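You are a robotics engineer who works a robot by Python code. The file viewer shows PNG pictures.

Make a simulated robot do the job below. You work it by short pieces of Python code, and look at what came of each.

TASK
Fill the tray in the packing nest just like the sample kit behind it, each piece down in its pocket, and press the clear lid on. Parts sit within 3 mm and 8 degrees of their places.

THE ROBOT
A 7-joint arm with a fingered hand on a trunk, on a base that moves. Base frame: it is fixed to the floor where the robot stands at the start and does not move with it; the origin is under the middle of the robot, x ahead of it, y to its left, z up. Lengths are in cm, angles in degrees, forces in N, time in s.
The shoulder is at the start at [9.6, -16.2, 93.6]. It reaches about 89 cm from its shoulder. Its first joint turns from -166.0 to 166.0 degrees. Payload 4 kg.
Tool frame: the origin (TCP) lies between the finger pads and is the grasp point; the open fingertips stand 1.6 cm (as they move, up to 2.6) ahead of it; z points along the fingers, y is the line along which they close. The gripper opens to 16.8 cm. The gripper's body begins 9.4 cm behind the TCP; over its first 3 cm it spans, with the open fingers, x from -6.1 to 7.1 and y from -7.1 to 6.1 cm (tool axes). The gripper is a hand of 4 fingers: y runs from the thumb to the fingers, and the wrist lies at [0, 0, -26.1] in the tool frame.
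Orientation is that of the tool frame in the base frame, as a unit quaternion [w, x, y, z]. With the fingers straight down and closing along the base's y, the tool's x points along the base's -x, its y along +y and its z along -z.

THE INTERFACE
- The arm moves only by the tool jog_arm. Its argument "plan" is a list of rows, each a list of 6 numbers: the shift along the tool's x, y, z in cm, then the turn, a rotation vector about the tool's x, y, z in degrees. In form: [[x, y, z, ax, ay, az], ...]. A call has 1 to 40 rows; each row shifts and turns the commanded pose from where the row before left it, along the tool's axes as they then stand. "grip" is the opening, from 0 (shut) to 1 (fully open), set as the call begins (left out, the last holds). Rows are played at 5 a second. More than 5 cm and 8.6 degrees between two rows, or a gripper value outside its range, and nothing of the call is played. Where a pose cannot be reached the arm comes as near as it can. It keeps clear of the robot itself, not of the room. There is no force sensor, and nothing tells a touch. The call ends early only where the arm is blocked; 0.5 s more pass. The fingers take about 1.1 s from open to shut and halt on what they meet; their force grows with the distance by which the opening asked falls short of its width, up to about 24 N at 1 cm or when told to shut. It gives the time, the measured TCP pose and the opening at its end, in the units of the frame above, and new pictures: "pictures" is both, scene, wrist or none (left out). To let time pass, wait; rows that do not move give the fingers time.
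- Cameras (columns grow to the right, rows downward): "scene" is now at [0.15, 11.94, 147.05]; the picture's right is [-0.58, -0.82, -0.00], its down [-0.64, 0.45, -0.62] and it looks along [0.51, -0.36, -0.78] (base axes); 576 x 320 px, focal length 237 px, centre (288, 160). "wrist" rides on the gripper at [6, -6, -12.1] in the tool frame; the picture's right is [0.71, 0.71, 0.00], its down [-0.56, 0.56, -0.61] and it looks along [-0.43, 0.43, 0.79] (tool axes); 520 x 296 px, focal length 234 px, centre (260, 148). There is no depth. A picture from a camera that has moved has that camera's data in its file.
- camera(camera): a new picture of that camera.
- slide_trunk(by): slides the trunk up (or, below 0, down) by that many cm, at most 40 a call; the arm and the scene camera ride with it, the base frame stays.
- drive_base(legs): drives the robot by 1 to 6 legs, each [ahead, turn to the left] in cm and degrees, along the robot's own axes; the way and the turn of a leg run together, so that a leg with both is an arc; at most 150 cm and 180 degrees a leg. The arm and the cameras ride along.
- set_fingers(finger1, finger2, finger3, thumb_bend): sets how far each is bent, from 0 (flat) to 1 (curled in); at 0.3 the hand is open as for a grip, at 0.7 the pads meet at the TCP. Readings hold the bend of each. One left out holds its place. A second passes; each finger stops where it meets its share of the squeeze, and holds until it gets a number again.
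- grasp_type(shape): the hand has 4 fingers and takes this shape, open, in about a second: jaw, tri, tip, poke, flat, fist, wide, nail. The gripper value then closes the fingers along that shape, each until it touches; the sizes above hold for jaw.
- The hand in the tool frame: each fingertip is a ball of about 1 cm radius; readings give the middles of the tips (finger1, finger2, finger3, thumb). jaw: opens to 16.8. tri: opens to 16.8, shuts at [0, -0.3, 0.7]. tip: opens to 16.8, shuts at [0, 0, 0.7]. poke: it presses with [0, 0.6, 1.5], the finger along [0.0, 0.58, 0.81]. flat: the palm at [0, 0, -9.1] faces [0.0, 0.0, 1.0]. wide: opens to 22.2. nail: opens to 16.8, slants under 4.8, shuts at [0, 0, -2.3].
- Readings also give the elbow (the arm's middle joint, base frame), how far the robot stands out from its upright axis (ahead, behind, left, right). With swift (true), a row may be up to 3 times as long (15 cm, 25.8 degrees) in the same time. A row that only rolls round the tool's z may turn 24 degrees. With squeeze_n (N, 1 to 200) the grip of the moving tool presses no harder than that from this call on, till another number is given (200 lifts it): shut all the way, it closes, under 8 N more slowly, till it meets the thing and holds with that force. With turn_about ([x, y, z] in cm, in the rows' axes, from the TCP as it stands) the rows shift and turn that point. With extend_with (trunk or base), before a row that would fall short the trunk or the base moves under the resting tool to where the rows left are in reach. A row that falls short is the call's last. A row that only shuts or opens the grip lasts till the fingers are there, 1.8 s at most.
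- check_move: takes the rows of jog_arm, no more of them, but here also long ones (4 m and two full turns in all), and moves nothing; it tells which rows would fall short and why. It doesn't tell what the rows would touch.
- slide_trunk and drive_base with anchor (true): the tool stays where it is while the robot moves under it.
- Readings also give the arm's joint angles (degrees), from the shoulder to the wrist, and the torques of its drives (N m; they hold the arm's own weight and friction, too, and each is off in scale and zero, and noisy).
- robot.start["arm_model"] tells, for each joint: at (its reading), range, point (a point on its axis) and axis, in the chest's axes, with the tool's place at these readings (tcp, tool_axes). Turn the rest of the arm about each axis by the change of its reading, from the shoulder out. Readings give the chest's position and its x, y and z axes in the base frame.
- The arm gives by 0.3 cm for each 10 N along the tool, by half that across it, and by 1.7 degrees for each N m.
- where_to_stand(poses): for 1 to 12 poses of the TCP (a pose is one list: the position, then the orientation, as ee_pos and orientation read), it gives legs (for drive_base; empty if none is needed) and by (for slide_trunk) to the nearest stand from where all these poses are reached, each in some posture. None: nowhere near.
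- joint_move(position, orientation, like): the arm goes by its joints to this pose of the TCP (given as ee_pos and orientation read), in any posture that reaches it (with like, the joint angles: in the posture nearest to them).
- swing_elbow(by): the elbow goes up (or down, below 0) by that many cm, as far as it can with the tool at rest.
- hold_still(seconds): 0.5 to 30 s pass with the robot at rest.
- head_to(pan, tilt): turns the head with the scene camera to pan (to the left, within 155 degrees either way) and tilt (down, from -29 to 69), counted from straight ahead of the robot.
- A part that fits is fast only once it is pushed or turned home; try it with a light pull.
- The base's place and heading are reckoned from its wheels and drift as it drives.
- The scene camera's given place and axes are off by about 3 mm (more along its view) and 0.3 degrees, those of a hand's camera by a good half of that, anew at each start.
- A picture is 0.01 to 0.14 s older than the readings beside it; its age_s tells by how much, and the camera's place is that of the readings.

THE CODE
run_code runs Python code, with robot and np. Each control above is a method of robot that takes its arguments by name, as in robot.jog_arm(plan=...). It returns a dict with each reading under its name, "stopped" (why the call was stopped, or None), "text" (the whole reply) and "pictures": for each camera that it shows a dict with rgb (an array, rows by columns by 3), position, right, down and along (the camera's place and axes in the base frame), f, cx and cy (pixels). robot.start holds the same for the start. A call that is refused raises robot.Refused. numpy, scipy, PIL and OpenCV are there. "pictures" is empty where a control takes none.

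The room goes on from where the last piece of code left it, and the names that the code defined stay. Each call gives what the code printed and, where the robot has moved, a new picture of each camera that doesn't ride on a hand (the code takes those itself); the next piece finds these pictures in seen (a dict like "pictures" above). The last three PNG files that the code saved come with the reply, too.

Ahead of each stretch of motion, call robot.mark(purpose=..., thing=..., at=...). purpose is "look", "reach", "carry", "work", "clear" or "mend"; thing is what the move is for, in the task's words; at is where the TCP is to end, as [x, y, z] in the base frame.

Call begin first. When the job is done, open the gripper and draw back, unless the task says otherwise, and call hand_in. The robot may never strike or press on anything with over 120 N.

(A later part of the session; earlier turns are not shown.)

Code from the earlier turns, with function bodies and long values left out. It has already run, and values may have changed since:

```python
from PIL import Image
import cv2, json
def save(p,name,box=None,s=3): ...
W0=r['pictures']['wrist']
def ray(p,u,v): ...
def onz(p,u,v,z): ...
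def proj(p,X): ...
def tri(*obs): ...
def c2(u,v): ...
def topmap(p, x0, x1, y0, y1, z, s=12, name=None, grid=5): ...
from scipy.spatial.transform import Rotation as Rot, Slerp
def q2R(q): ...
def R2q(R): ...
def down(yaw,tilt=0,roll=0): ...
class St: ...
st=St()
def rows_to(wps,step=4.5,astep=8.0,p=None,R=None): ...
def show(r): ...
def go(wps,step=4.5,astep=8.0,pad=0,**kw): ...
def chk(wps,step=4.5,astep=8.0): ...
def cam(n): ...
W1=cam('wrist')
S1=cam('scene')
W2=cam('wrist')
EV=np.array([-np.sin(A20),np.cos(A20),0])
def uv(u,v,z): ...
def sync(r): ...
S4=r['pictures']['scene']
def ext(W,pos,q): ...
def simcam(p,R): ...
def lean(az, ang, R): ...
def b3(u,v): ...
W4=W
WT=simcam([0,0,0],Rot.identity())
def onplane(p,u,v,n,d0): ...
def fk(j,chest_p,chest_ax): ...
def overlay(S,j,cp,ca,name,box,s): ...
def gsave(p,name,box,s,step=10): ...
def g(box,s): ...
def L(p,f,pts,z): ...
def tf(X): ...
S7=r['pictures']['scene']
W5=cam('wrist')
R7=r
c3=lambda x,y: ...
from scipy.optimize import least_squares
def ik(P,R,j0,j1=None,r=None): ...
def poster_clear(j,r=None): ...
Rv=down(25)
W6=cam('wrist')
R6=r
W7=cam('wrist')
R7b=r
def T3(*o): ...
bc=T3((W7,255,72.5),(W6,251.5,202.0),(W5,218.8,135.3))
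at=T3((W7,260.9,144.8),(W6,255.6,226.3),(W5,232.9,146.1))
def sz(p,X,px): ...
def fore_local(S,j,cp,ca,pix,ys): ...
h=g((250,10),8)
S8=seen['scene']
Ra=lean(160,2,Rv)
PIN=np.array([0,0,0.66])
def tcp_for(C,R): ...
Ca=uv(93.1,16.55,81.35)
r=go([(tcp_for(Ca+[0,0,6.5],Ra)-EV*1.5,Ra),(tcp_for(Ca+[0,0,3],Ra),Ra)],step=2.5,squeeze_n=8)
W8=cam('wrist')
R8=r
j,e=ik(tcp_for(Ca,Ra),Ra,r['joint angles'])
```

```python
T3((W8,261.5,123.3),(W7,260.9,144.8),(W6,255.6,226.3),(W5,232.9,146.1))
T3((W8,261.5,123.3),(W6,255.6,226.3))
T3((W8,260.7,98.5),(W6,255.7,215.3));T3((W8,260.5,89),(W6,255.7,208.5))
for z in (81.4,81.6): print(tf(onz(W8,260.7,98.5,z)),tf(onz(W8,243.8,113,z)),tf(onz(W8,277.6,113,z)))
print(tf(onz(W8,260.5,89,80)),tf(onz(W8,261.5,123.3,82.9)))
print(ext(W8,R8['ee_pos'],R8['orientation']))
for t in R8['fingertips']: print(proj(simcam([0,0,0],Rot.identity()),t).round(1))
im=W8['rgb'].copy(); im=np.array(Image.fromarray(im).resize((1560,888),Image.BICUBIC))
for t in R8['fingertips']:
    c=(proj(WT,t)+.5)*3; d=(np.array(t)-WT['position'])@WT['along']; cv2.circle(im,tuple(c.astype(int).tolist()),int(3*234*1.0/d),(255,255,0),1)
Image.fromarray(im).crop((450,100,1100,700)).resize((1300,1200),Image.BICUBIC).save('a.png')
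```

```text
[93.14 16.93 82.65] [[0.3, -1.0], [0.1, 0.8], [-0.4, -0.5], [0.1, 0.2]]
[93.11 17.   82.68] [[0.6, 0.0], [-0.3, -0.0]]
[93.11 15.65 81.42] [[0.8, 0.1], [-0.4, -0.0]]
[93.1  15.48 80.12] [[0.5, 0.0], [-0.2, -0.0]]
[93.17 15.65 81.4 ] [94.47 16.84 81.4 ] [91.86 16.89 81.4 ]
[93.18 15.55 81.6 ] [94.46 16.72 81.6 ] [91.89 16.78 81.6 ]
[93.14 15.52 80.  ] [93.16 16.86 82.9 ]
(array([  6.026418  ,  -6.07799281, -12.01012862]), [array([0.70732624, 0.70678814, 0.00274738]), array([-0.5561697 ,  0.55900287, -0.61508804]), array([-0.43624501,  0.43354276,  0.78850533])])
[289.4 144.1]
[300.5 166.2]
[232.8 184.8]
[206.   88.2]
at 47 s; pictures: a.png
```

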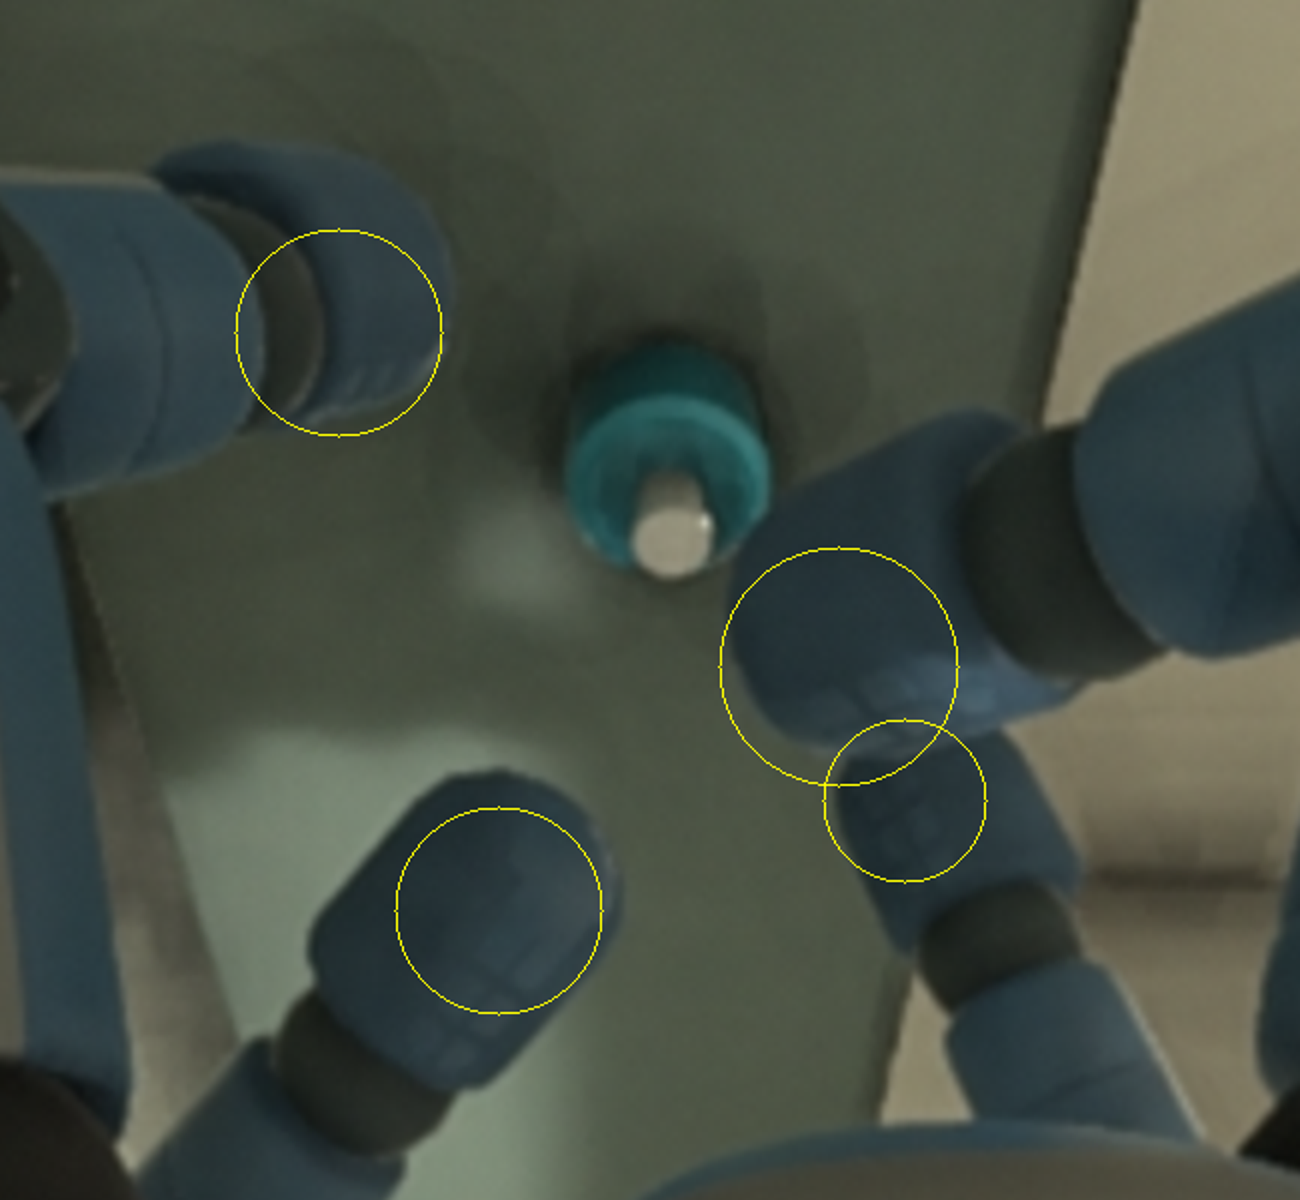

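```python
def tipov(W,tips,name,C=None,box=(130,0,390,230)):
    C=C or WT; s=5
    im=np.array(Image.fromarray(W['rgb']).resize((520*s,296*s),Image.BICUBIC))
    for t in tips:
        t=np.array(t,float); d=t-C['position']; L_=np.linalg.norm(d); n=d/L_
        e1=np.cross(n,[0,0,1.]);e1/=np.linalg.norm(e1);e2=np.cross(n,e1)
        for a_ in np.arange(0,6.28,.15):
            X=t-n/L_+np.sqrt(1-1/L_**2)*(e1*np.cos(a_)+e2*np.sin(a_)); cv2.circle(im,tuple(((proj(C,X)+.5)*s).astype(int).tolist()),1,(255,255,0),-1)
    Image.fromarray(im).crop([b*s for b in box]).save(name)
tipov(W2,robot.start['fingertips'],'a.png',box=(150,160,380,240))
tipov(W4,[[1.95,0.08,-2.38],[0.02,2.01,-2.17],[-1.99,0.06,-2.34],[-0.01,0.41,0.41]],'b.png',box=(170,70,370,240))
for W_,p_,q_ in [(W0,robot.start['ee_pos'],robot.start['orientation']),(W5,R7['ee_pos'],R7['orientation']),(W6,R6['ee_pos'],R6['orientation']),(W7,R7b['ee_pos'],R7b['orientation']),(W8,R8['ee_pos'],R8['orientation'])]:
    e=ext(W_,p_,q_); print(e[0].round(2),np.round(e[1],3).tolist())
gsave(W2,'c.png',(270,90,400,220),10)
```

```text
[  6.02  -5.98 -11.96] [[0.709, 0.705, 0.002], [-0.556, 0.561, -0.614], [-0.434, 0.434, 0.79]]
[  6.04  -6.14 -12.06] [[0.707, 0.707, 0.002], [-0.557, 0.559, -0.614], [-0.435, 0.433, 0.789]]
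[  6.04  -5.91 -12.08] [[0.706, 0.708, -0.0], [-0.559, 0.557, -0.614], [-0.434, 0.433, 0.79]]
[  6.16  -6.1  -12.17] [[0.706, 0.709, 0.003], [-0.558, 0.558, -0.614], [-0.436, 0.432, 0.79]]
[  6.03  -6.08 -12.01] [[0.707, 0.707, 0.003], [-0.556, 0.559, -0.615], [-0.436, 0.434, 0.789]]
at 47 s; pictures: a.png, b.png, c.png
```

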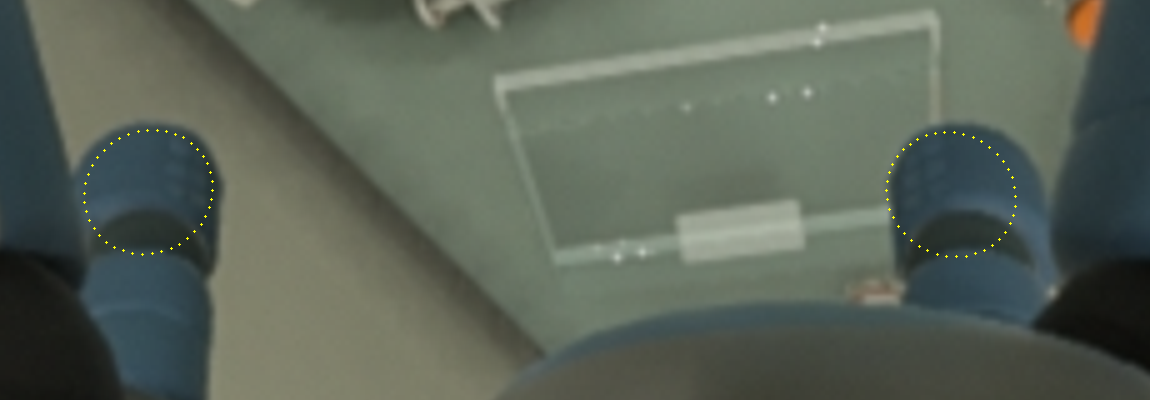

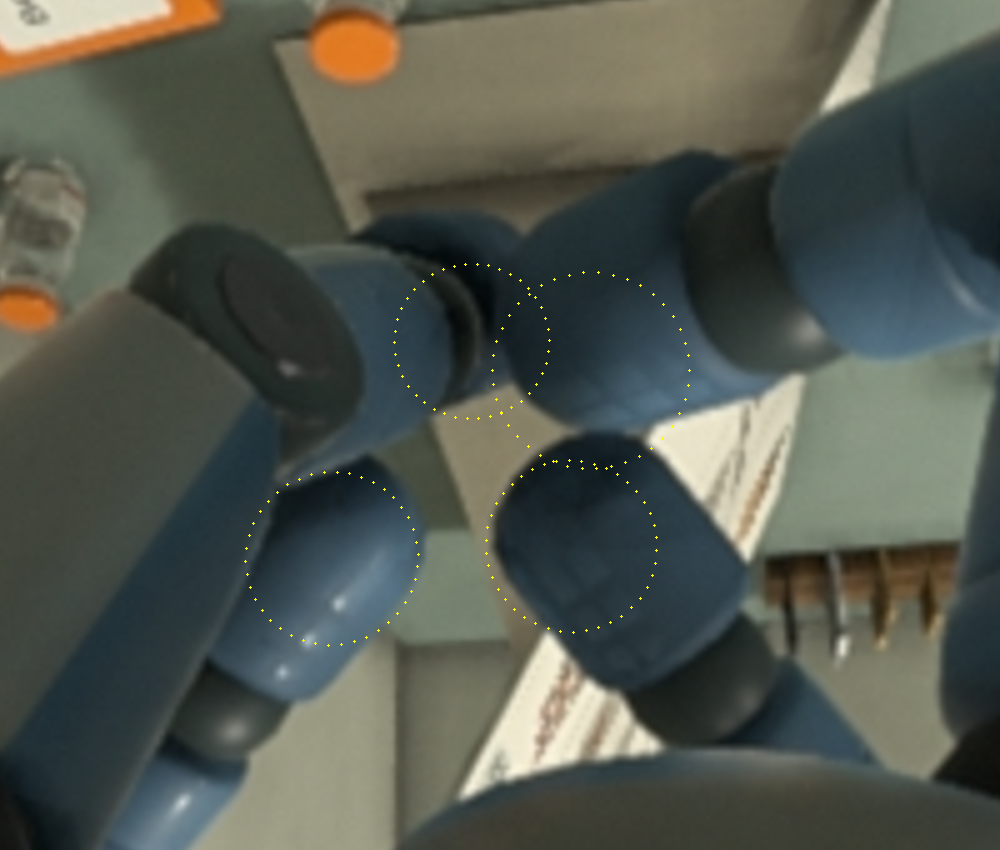

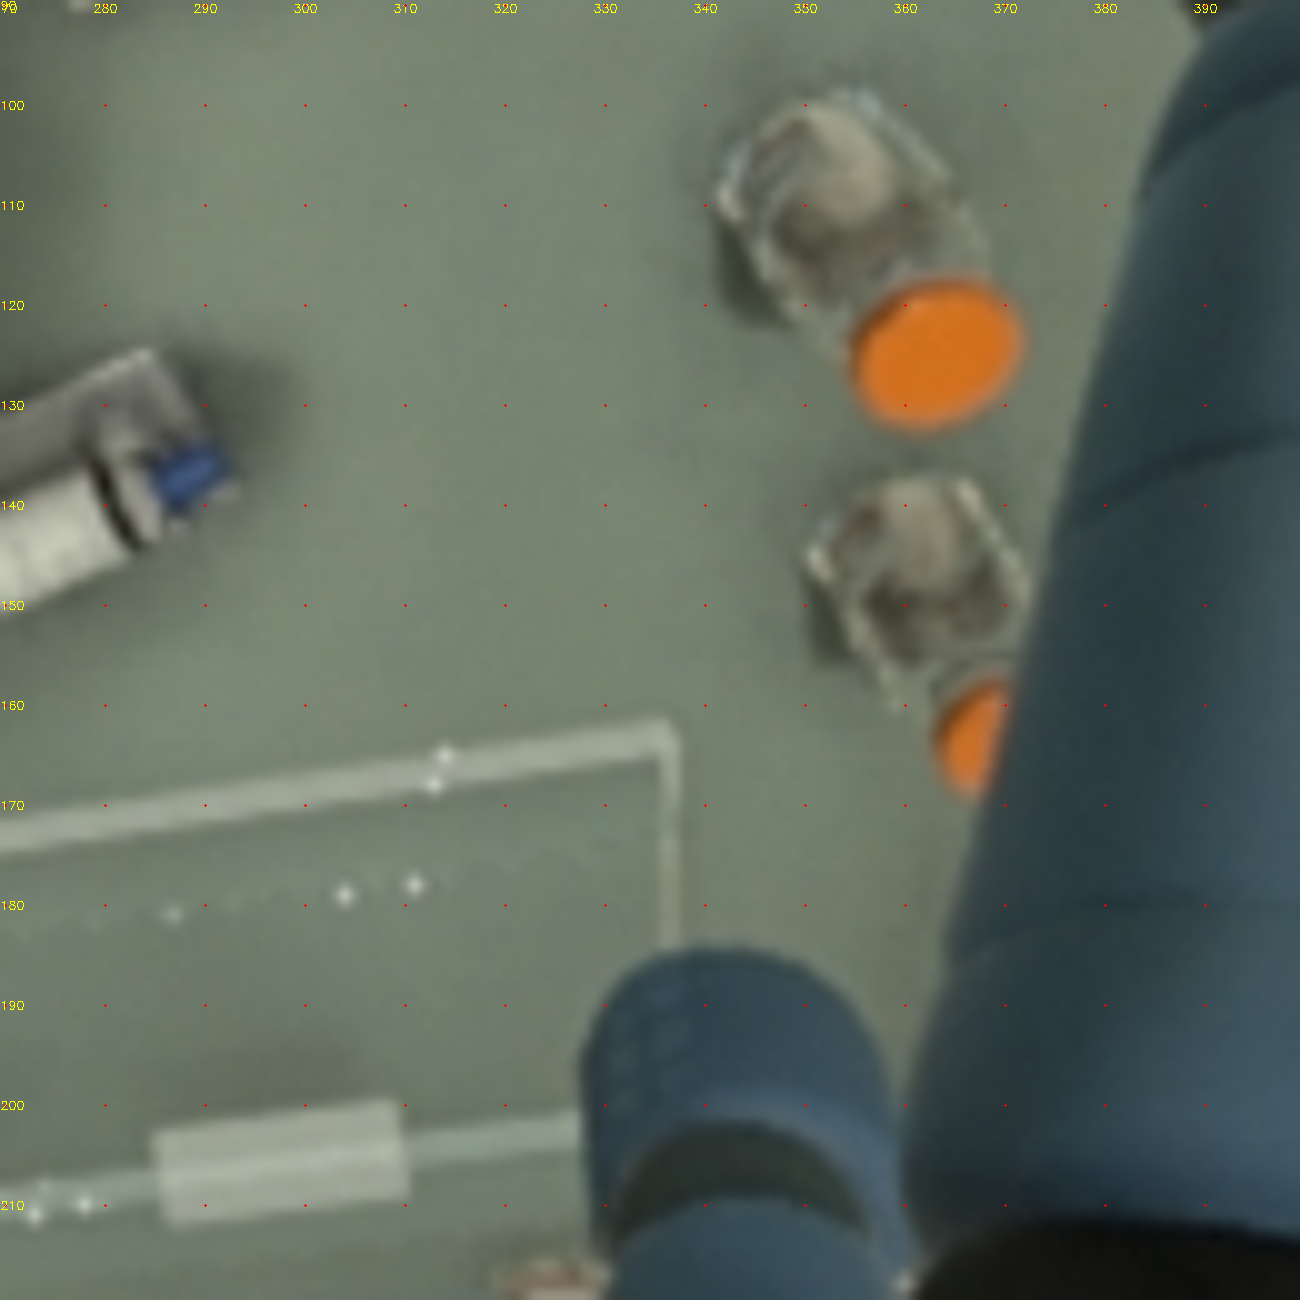

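```python
s1=1/np.sqrt(2); al=np.array([-0.4343,0.4343,0.7892]); al/=np.linalg.norm(al); ri=np.array([s1,s1,0]); dn=np.cross(al,ri)
MN=np.array([ri,dn,al]).T; PN=np.array([6.06,-6.06,-12.07]); print(dn)
CAL=np.zeros(6)
def handpose(W):
    Rc=Rot.from_matrix(np.array([W['right'],W['down'],W['along']]).T); R=Rc*Rot.from_matrix(MN).inv()
    return np.array(W['position'])-R.apply(PN),R
def mkcam(p,R,c=None,rgb=None):
    c=CAL if c is None else c
    M=(R*Rot.from_matrix(MN)*Rot.from_rotvec(c[3:],degrees=True)).as_matrix()
    return dict(position=p+R.apply(PN+c[:3]),right=M[:,0],down=M[:,1],along=M[:,2],f=234.,cx=259.5,cy=147.5,rgb=rgb)
def cal(W,c=None): return mkcam(*handpose(W),c,W['rgb'])
a=g((220,0),9); b=g((130,0),11); a1=g((170,70),8); b0=g((170,110),12)
OBS=[[(W2,*a(1056,86)),(W0,*b(186,575))],[(W2,*a(1003,90)),(W0,*b(176,527))],[(W2,*a(1361,203)),(W0,*b(160,838))],[(W2,*a(1328,70)),(W0,*b(235,797))],[(W2,*a(1190,37)),(W0,*b(245,680))],
 [(W2,337.2,161.5),(W0,17,67)],[(W2,288.5,137.2),(W0,20.3,12)],[(W2,284.5,124.3),(W0,37,7.8)],[(W2,457.5,37.5),(W0,146,123),(W1,145.5,122)],
 [(W1,*a1(348,583)),(W0,*b0(303,495))],[(W1,*a1(802,725)),(W0,*b0(662,612))],[(W1,*a1(1165,75)),(W0,*b0(895,130))],[(W1,*a1(1363,712)),(W0,*b0(1147,590))],[(W1,*a1(660,940)),(W0,*b0(570,793))],[(W1,*a1(1048,815)),(W0,*b0(880,692))],[(W1,*a1(725,1108)),(W0,*b0(657,942))],
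 [(W7,255,72.5),(W6,251.5,202.0),(W5,218.8,135.3)],[(W8,261.5,123.3),(W7,260.9,144.8),(W6,255.6,226.3),(W5,232.9,146.1)],[(W6,*c3(1137,150)),(W5,*c3(724,177))],[(W6,*c3(926,241)),(W5,*c3(678,186))],[(W6,*c3(637,437)),(W5,176,115)]]
def tri_raw(obs):
    A=np.zeros((3,3));b_=np.zeros(3)
    for p,u,v in obs:
        o,d=ray(p,u,v);M=np.eye(3)-np.outer(d,d);A+=M;b_+=M@o
    return np.linalg.solve(A,b_)
def ba(OBS,sig=0.5):
    def res(c):
        cache={};out=[]
        for o in OBS:
            oo=[(cache.setdefault(id(W),cal(W,c)) if id(W) not in cache else cache[id(W)],u,v) for W,u,v in o]
            X=tri_raw(oo)
            for p,u,v in oo: out+=list((proj(p,X)-[u,v])/sig)
        return np.array(out+list(c[:3]/0.2)+list(c[3:]/0.18))
    s=least_squares(res,np.zeros(6),loss='soft_l1'); print('rms0',np.sqrt(np.mean(res(np.zeros(6))[:-6]**2))*sig,'rms',np.sqrt(np.mean(s.fun[:-6]**2))*sig,s.x.round(2),np.sqrt(np.diag(np.linalg.inv(s.jac.T@s.jac))).round(2)); return s.x
cc=ba(OBS)
tipov(W8,R8['fingertips'],'a.png',C=mkcam(np.zeros(3),Rot.identity(),cc),box=(150,40,370,230))
for o in OBS[:5]+OBS[16:18]: print(tf(tri_raw([(cal(W,cc),u,v) for W,u,v in o])))
print(tf(handpose(W8)[0]),tf(st.p))
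```

```text
[-0.55802925  0.55802925 -0.61417157]
rms0 2.3308954215554922 rms 2.0694248343878376 [ 0.04  0.32 -0.05 -0.41 -0.17  0.13] [0.09 0.21 0.15 0.12 0.09 0.16]
[ 57.13 -18.12  79.43]
[ 56.83 -18.77  79.27]
[ 60.88 -14.71  79.22]
[ 58.74 -14.84  79.85]
[ 57.52 -16.28  79.28]
[93.32  8.28 85.06]
[92.9  16.87 83.42]
[93.34 16.5  85.19] [93.12 16.55 85.01]
at 47 s; pictures: a.png
```

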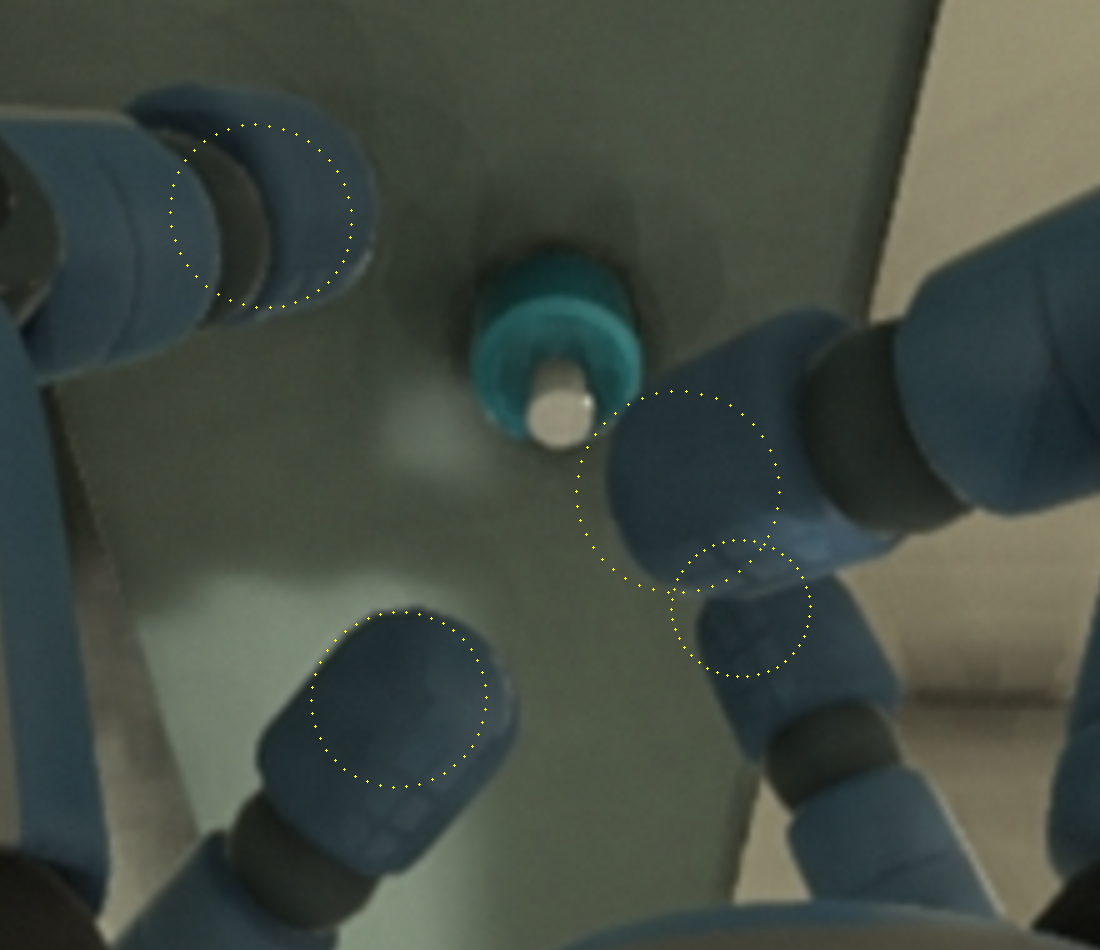

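```python
for i,o in enumerate(OBS):
    X,e=tri(*[(cal(W,np.zeros(6)),u,v) for W,u,v in o]); print(i,tf(X),e)
```

```text
0 [ 56.03 -18.58  81.38] [[-1.3, 0.1], [0.2, 0.9]]
1 [ 55.76 -19.2   81.22] [[-1.4, 0.1], [0.2, 1.0]]
2 [ 59.49 -15.37  81.34] [[-1.5, -0.1], [0.0, 1.0]]
3 [ 57.53 -15.47  81.83] [[-1.3, -0.0], [0.1, 0.8]]
4 [ 56.39 -16.84  81.25] [[-1.5, 0.0], [0.1, 1.0]]
5 [ 79.64 -26.49  81.37] [[-1.2, -0.4], [0.1, 1.3]]
6 [ 71.18 -32.2   80.14] [[-0.9, 0.3], [1.0, 1.1]]
7 [ 69.44 -31.89  78.48] [[-0.5, 0.2], [0.5, 0.7]]
8 [69.59 -3.5  77.35] [[1.0, 0.9], [6.2, 8.1], [-10.4, -15.9]]
9 [61.84  4.3  80.27] [[-0.2, -0.4], [0.1, 0.2]]
10 [55.31  8.01 83.18] [[-0.0, -0.7], [0.0, 0.3]]
11 [47.    1.51 80.62] [[-0.2, -0.3], [0.1, 0.1]]
12 [47.18 13.02 81.42] [[-0.0, -1.6], [-0.0, 0.9]]
13 [59.35 11.26 83.43] [[0.1, -0.4], [-0.1, 0.2]]
14 [52.53 11.81 82.92] [[0.0, -0.2], [-0.0, 0.1]]
15 [60.51 16.51 82.79] [[0.5, -0.9], [-0.3, 0.5]]
16 [93.49  8.15 84.56] [[0.9, 0.5], [-0.4, -0.9], [-0.1, 0.4]]
17 [93.06 16.93 82.76] [[0.9, -0.7], [0.3, 0.9], [-0.4, -0.4], [-0.1, 0.1]]
18 [ 82.39 -12.84  85.83] [[-0.2, -0.3], [0.1, 0.2]]
19 [86.65 -7.94 80.16] [[0.1, 0.1], [-0.1, -0.1]]
20 [97.43 -3.02 86.04] [[0.1, 0.1], [-0.0, -0.0]]
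at 47 s; pictures: none, as the robot has not moved
```

```python
OBS=[o for i,o in enumerate(OBS) if i not in (3,8)]
cc=ba(OBS)
r=go([(uv(93.12,17.05,82.6),Ra,1.3),(uv(93.12,17.05,81.65),Ra,0.6)])
W9=cam('wrist'); print(tf(handpose(W9)[0]),poster_clear(r['joint angles']))
gsave(W9,'a.png',(180,50,330,190),8)
```

```text
rms0 0.6135901348847542 rms 0.2436043432629704 [ 0.02 -0.03  0.11 -0.33 -0.26  0.  ] [0.09 0.14 0.15 0.12 0.09 0.13]
t 47.9 pos [93.43, -15.95, 81.8] dpos [ 0.09 -0.12  0.15] drot [-0.1 -0.3 -0.3] gap 4.28 stopped None
  joints [23.2, -41.7, 61.8, 59.0, -1.7, 60.7, -103.6] tq [-0.92, -0.12, -20.57, -5.25, -0.12, -0.13, -0.09] tips [[2.12, -0.01, -2.66], [-0.04, 4.28, 0.73], [-2.11, -0.05, -2.63], [-0.04, -4.29, 0.68]] bend [0.73, 0.54, 0.73, 0.54]
[93.3  16.89 81.78] (np.float64(0.4), np.float64(4.8), np.float64(30.8))
at 48 s; pictures: scene, a.png
```

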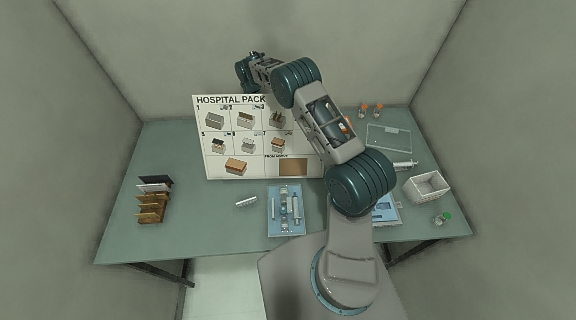

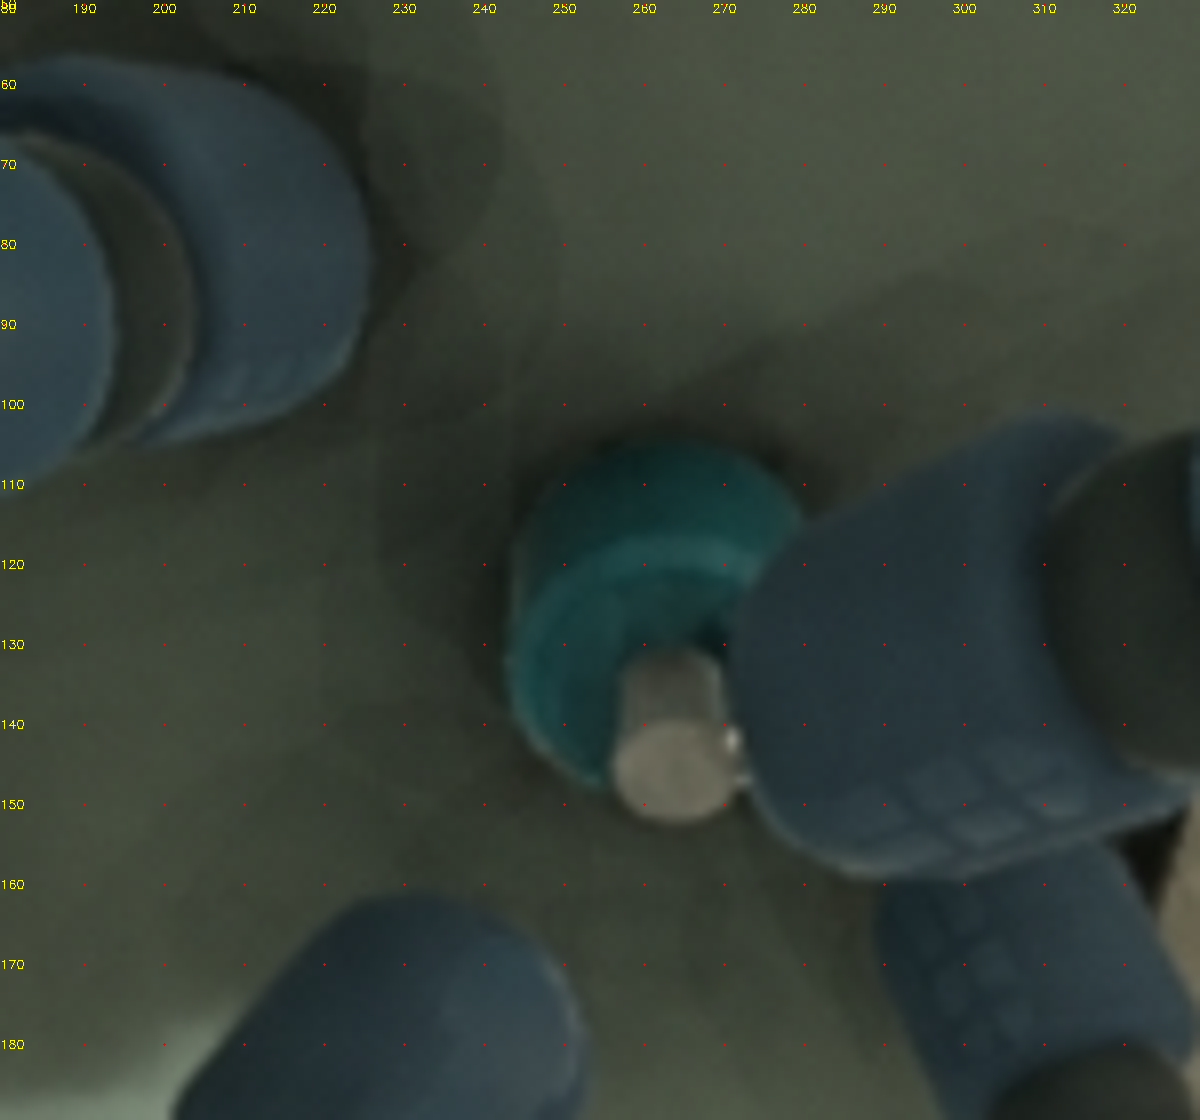

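```python
CAL=cc.copy(); WT=mkcam(np.zeros(3),Rot.identity())
hp,hR=handpose(W9); C9=cal(W9)
for nm,q,z in [('skirt top',(263.3,133.3),81.45),('stub',(264,146),82.75)]:
    X=onz(C9,*q,z); print(nm,tf(X),hR.inv().apply(X-hp).round(2))
X=tri((C9,264,146),(cal(W8),261.5,123.3),(cal(W7),260.9,144.8),(cal(W6),255.6,226.3),(cal(W5),232.9,146.1)); print(tf(X[0]),X[1])
r=robot.set_fingers(finger2=0.72,thumb_bend=0.72); show(r)
W=cam('wrist'); gsave(W,'a.png',(180,50,330,190),8)
```

```text
skirt top [93.12 16.82 81.45] [0.17 0.07 0.33]
stub [93.13 16.84 82.75] [ 0.18  0.1  -0.97]
[93.19 16.61 83.18] [[-0.7, 1.5], [0.5, -1.6], [0.2, 0.4], [-0.2, -0.2], [0.0, -0.0]]
t 49.2 pos [93.53, -15.94, 82.03] dpos [ 0.19 -0.11  0.38] drot [-0.3 -0.5 -0.5] gap 4.28 stopped None
  joints [23.4, -42.0, 61.4, 59.3, -1.3, 60.6, -103.7] tq [-1.2, -0.08, -18.04, -4.43, -0.21, -0.02, 0.04] tips [[2.12, -0.01, -2.66], [-0.01, 3.71, 1.03], [-2.11, -0.05, -2.63], [0.03, -4.04, 0.81]] bend [0.73, 0.56, 0.73, 0.57]
at 49 s; pictures: scene, a.png
```

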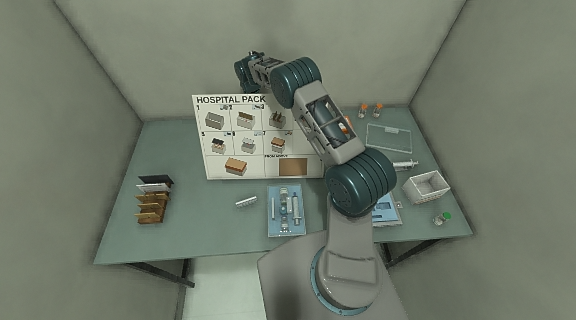

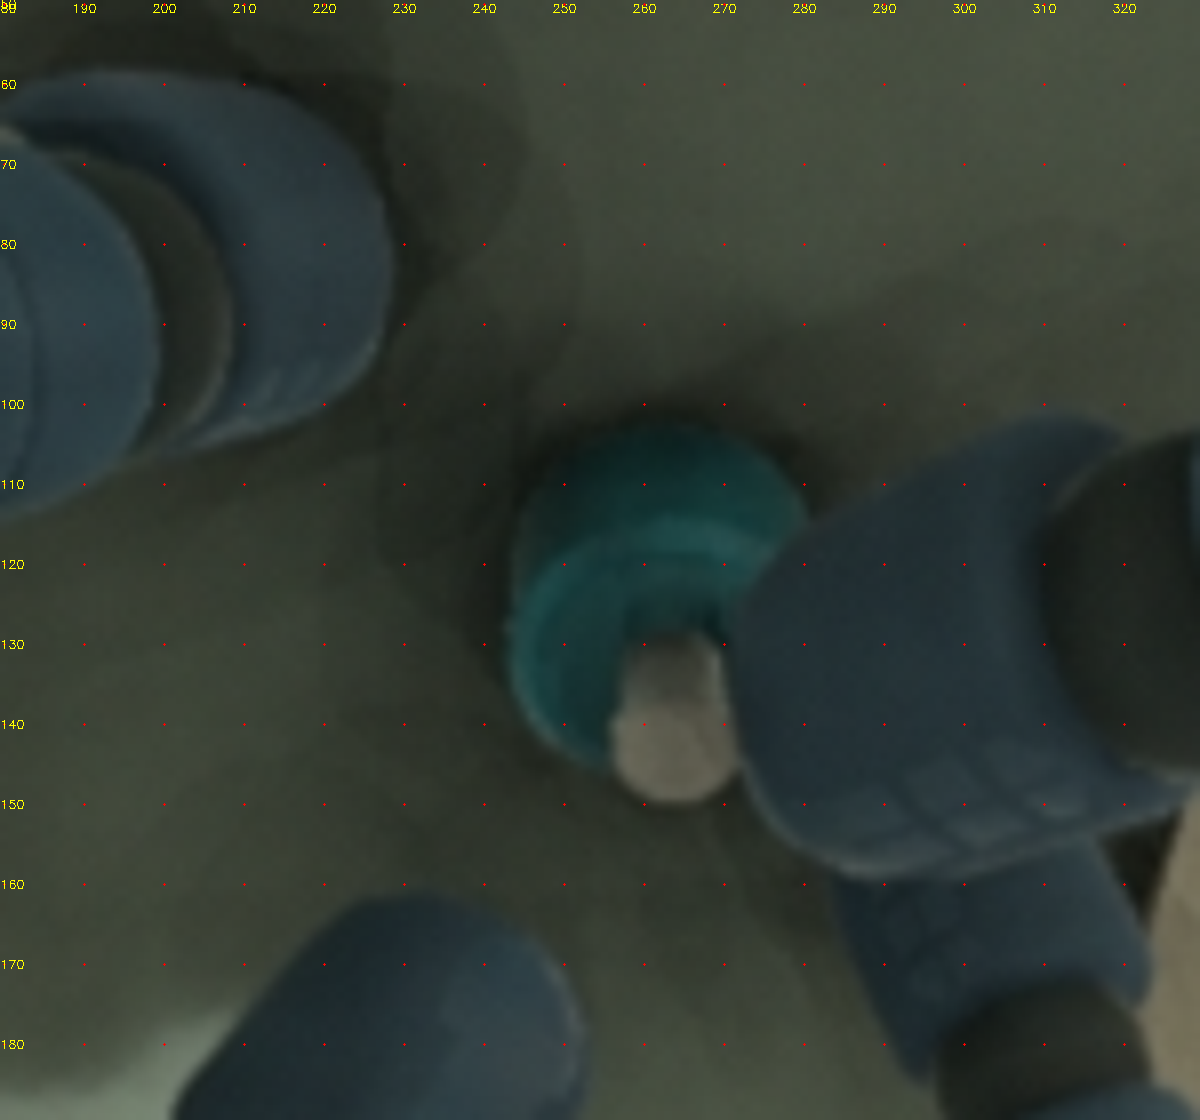

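```python
robot.mark(purpose='mend',thing='adapter',at=uv(93.0,16.9,82.2).round(1).tolist())
r=go([(uv(93.0,16.95,82.35),Ra,0.8)])
r=robot.set_fingers(finger2=0.615,thumb_bend=0.615); show(r)
W=cam('wrist'); gsave(W,'a.png',(180,50,330,190),8); print(tf(handpose(W)[0]))
```

```text
t 49.8 pos [93.19, -16.09, 82.34] dpos [ 0.   -0.21 -0.01] drot [ 0.1 -0.2 -0.2] gap 4.15 stopped None
  joints [23.6, -41.9, 60.8, 59.7, -2.1, 61.1, -103.4] tq [-0.65, 0.15, -22.58, -5.98, 0.06, 0.08, -0.04] tips [[2.12, -0.01, -2.66], [0.03, 3.5, 1.1], [-2.11, -0.05, -2.63], [-0.01, -3.88, 0.9]] bend [0.73, 0.57, 0.73, 0.59]
t 51.0 pos [93.21, -16.1, 82.34] dpos [ 0.02 -0.22 -0.01] drot [ 0.1 -0.2 -0.2] gap 3.35 stopped None
  joints [23.5, -41.9, 60.8, 59.6, -2.0, 61.2, -103.5] tq [-0.14, 0.27, -22.85, -6.0, -0.03, 0.05, -0.03] tips [[2.12, -0.01, -2.66], [-0.02, 3.04, 0.85], [-2.11, -0.05, -2.63], [0.05, -2.92, 0.65]] bend [0.73, 0.6, 0.73, 0.61]
[93.35 16.93 82.4 ]
at 51 s; pictures: scene, a.png
```

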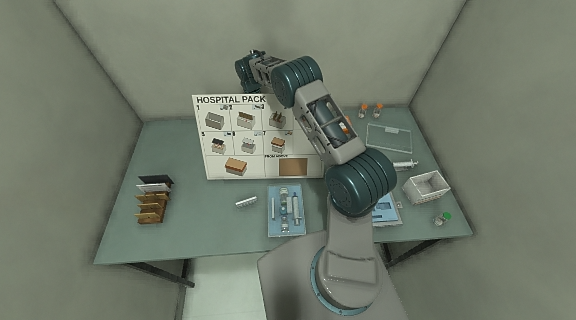

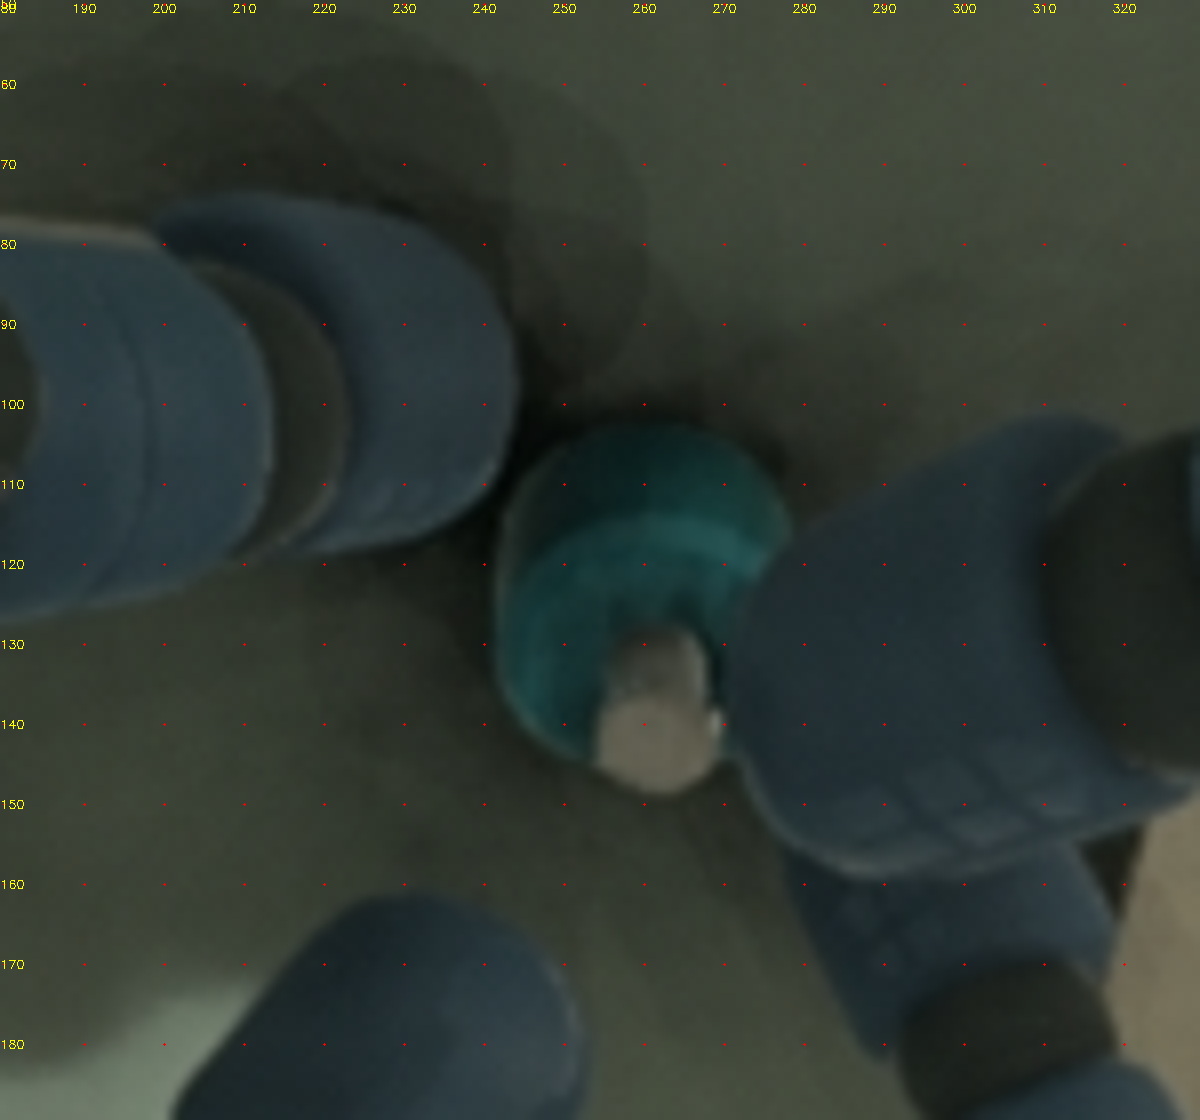

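```python
robot.mark(purpose='reach',thing='adapter',at=uv(93.0,16.9,82.05).round(1).tolist())
r=go([(uv(92.95,16.93,82.05),Ra,0.8)])
r=robot.set_fingers(finger2=0.68,thumb_bend=0.68); show(r)
W=cam('wrist'); gsave(W,'a.png',(180,50,330,190),8); print(tf(handpose(W)[0]))
```

```text
t 51.6 pos [93.27, -16.07, 82.0] dpos [ 0.14 -0.19 -0.05] drot [ 0.1 -0.2 -0.2] gap 3.35 stopped None
  joints [23.7, -42.0, 61.0, 59.9, -2.0, 60.7, -103.5] tq [-0.8, 0.5, -22.69, -6.25, -0.12, 0.04, 0.0] tips [[2.12, -0.01, -2.66], [-0.01, 2.92, 0.7], [-2.11, -0.05, -2.63], [0.05, -2.92, 0.65]] bend [0.73, 0.61, 0.73, 0.61]
t 52.9 pos [93.27, -16.05, 82.01] dpos [ 0.14 -0.17 -0.04] drot [ 0.1 -0.2 -0.2] gap 2.91 stopped None
  joints [23.7, -42.0, 61.0, 59.9, -2.0, 60.7, -103.5] tq [-0.28, 0.14, -22.78, -5.96, -0.06, 0.07, 0.0] tips [[2.12, -0.01, -2.66], [-0.02, 2.38, 0.72], [-2.11, -0.05, -2.63], [0.06, -1.8, 0.78]] bend [0.73, 0.63, 0.73, 0.67]
[93.17 16.69 82.03]
at 53 s; pictures: scene, a.png
```

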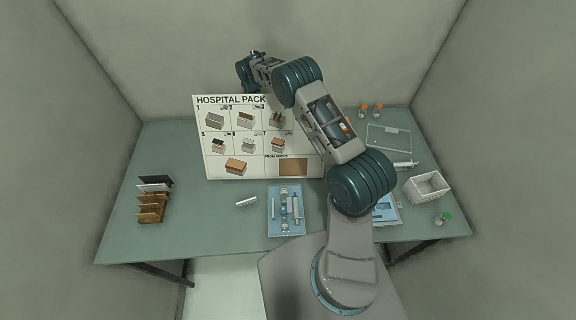

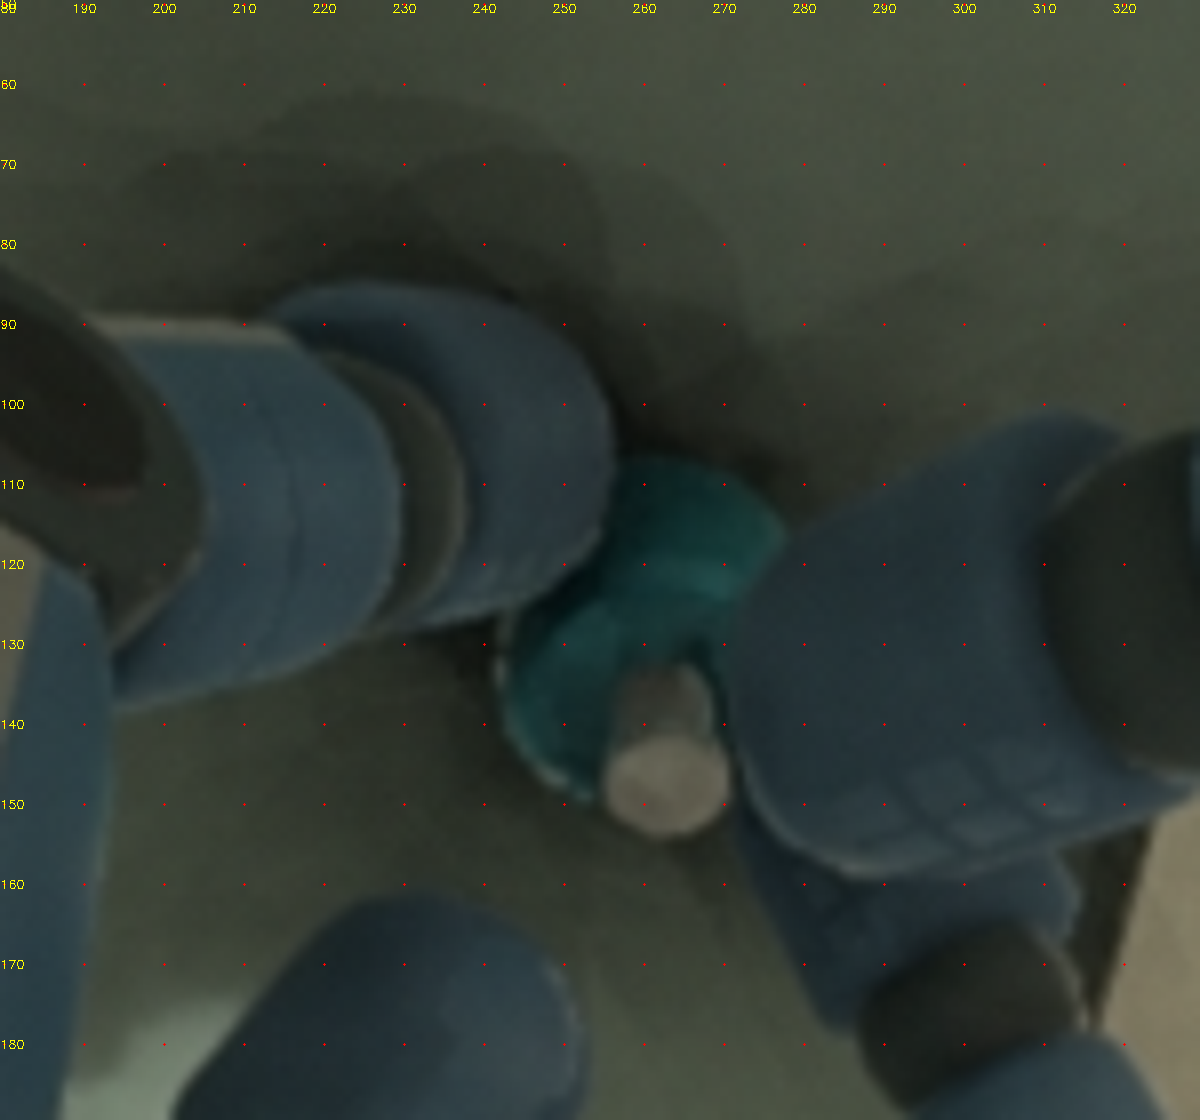

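```python
PARK=uv(66.5,-15.5,82.1)
robot.mark(purpose='carry',thing='adapter',at=PARK.round(1).tolist())
r=go([(uv(92.95,16.93,83.5),Ra,0.8),(uv(92.9,16.5,87),Ra,2)])
W=cam('wrist'); gsave(W,'a.png',(180,50,330,190),6)
```

```text
t 54.3 pos [93.23, -16.09, 86.94] dpos [ 0.29  0.18 -0.06] drot [ 0.1 -0.2 -0.2] gap 2.59 stopped None
  joints [23.6, -41.8, 55.2, 60.5, -2.4, 65.9, -103.2] tq [-0.66, 0.78, -22.25, -6.46, -0.05, 0.11, -0.01] tips [[2.12, -0.01, -2.66], [0.02, 2.82, 0.87], [-2.11, -0.05, -2.63], [-0.01, -1.34, 0.58]] bend [0.73, 0.61, 0.73, 0.68]
at 54 s; pictures: scene, a.png
```

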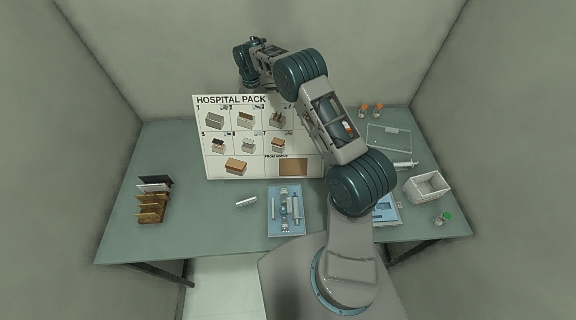

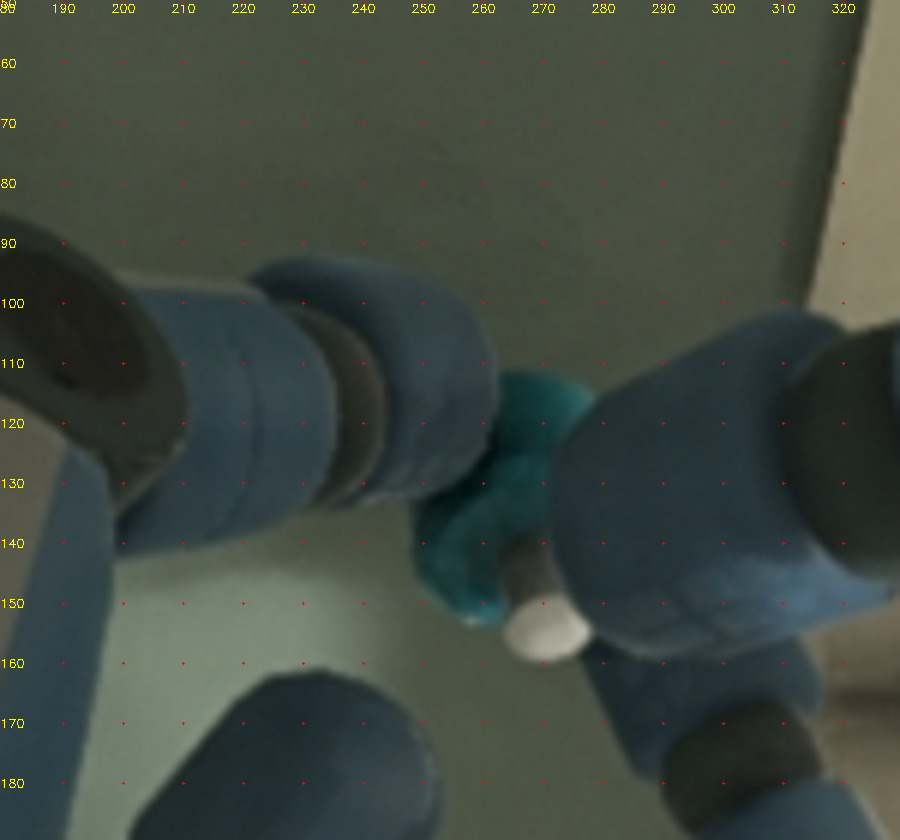

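```python
Rp=down(-20)
PARK=uv(66.5,-16.2,82.3)
T=[(uv(92.8,13.5,90),Rv),(uv(92.5,-13,91),Rv),(uv(90.5,-17,91),Rv),(uv(86,-18.8,91),down(17)),(uv(70,-18,90),Rp),(uv(67,-16.6,87.5),Rp),(PARK+[0,0,2.2],Rp,2)]
chk(T)
r=go(T,step=4)
W10=cam('wrist'); save(W10,'a.png',None,3); print(tf(handpose(W10)[0]))
```

```text
18 every row is in reach
fingertips at the last pose, as now bent (base frame): [[55.0, -37.3, 87.1], [58.0, -35.4, 83.6], [59.0, -38.7, 87.1], [56.5, -39.2, 83.9]]
t 59.1 pos [56.94, -37.97, 84.35] dpos [-0.01 -0.   -0.15] drot [-0.5  0.1 -0.1] gap 2.57 stopped None
  joints [76.7, -74.6, 15.7, 137.9, 0.3, 26.4, -80.9] tq [-0.02, 0.19, -11.69, -3.4, -0.09, -0.05, -0.03] tips [[2.12, -0.01, -2.66], [0.02, 2.82, 0.87], [-2.11, -0.05, -2.63], [-0.01, -1.34, 0.58]] bend [0.73, 0.61, 0.73, 0.68]
[ 66.54 -16.11  84.36]
at 59 s; pictures: scene, a.png
```

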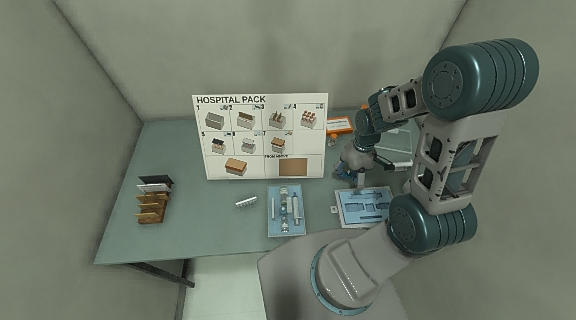

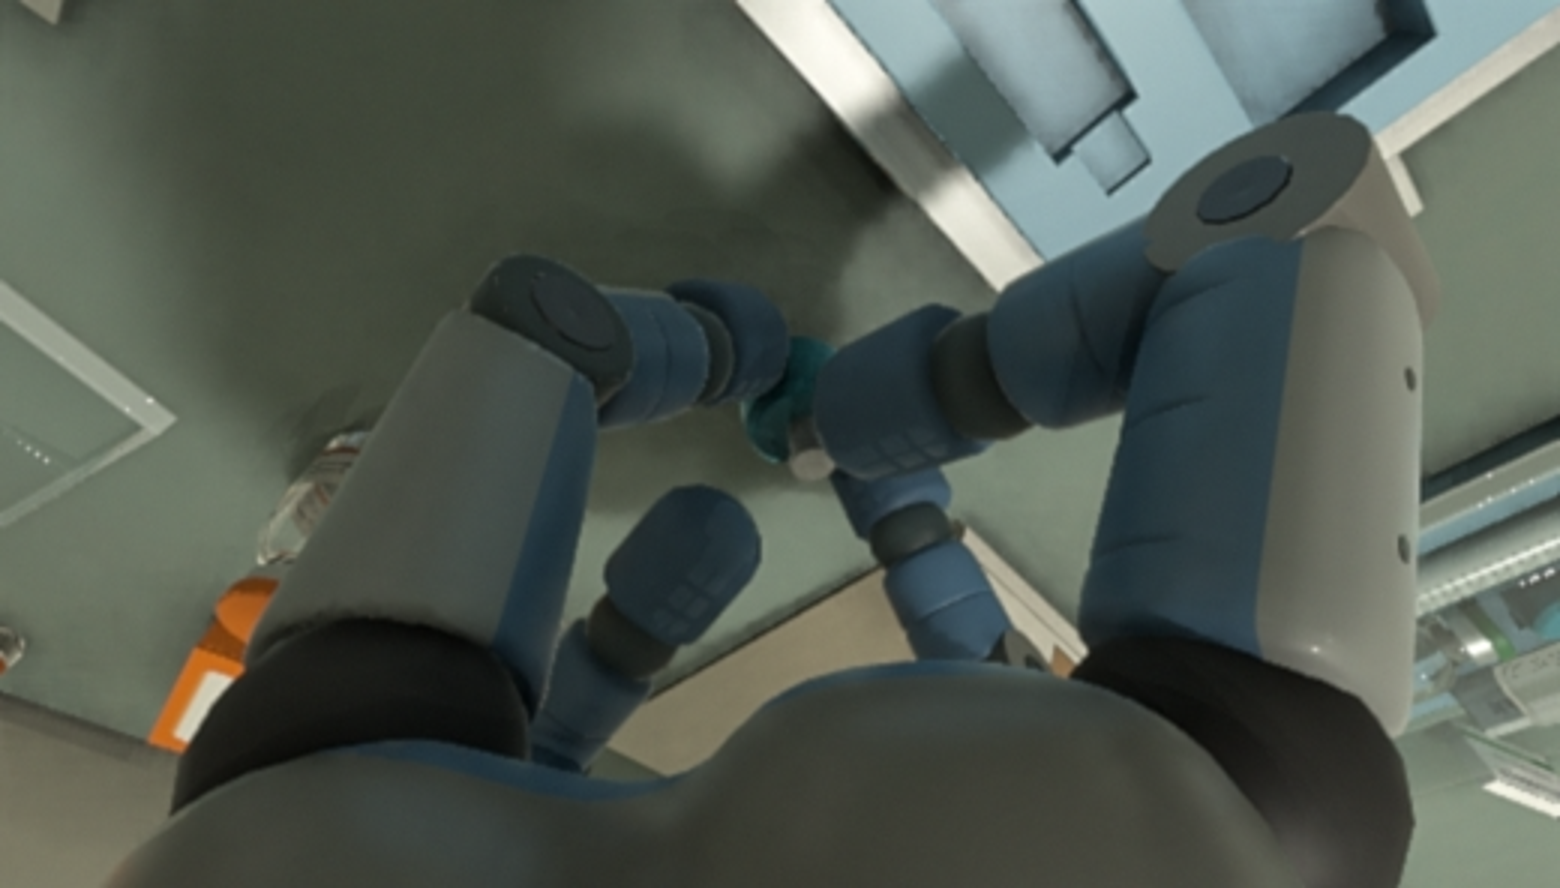

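```python
r=go([(PARK+[0,0,0.5],Rp,1.0),(PARK,Rp,0.5)])
robot.mark(purpose='clear',thing='adapter',at=(PARK+[0,0,6]).round(1).tolist())
r=robot.set_fingers(finger2=0.58,thumb_bend=0.58); show(r)
W11=cam('wrist'); gsave(W11,'a.png',(180,50,330,190),7); print(tf(handpose(W11)[0]))
```

```text
t 60.2 pos [57.04, -38.09, 82.23] dpos [ 0.09 -0.12 -0.07] drot [-0.3  0.1 -0. ] gap 2.57 stopped None
  joints [76.5, -74.0, 20.2, 138.0, 0.3, 21.7, -81.2] tq [-0.25, 0.03, -11.47, -3.15, 0.07, -0.05, 0.04] tips [[2.12, -0.01, -2.66], [0.02, 2.82, 0.87], [-2.11, -0.05, -2.63], [-0.01, -1.34, 0.58]] bend [0.73, 0.61, 0.73, 0.68]
t 61.5 pos [57.04, -38.08, 82.21] dpos [ 0.09 -0.11 -0.09] drot [-0.3  0.1 -0. ] gap 2.96 stopped None
  joints [76.5, -74.0, 20.2, 138.0, 0.3, 21.7, -81.2] tq [-0.21, 0.27, -12.01, -3.28, 0.0, 0.01, -0.01] tips [[2.12, -0.01, -2.66], [-0.03, 3.4, 0.81], [-2.11, -0.05, -2.63], [0.02, -2.42, 0.5]] bend [0.73, 0.58, 0.73, 0.62]
[ 66.57 -16.32  82.24]
at 61 s; pictures: scene, a.png
```

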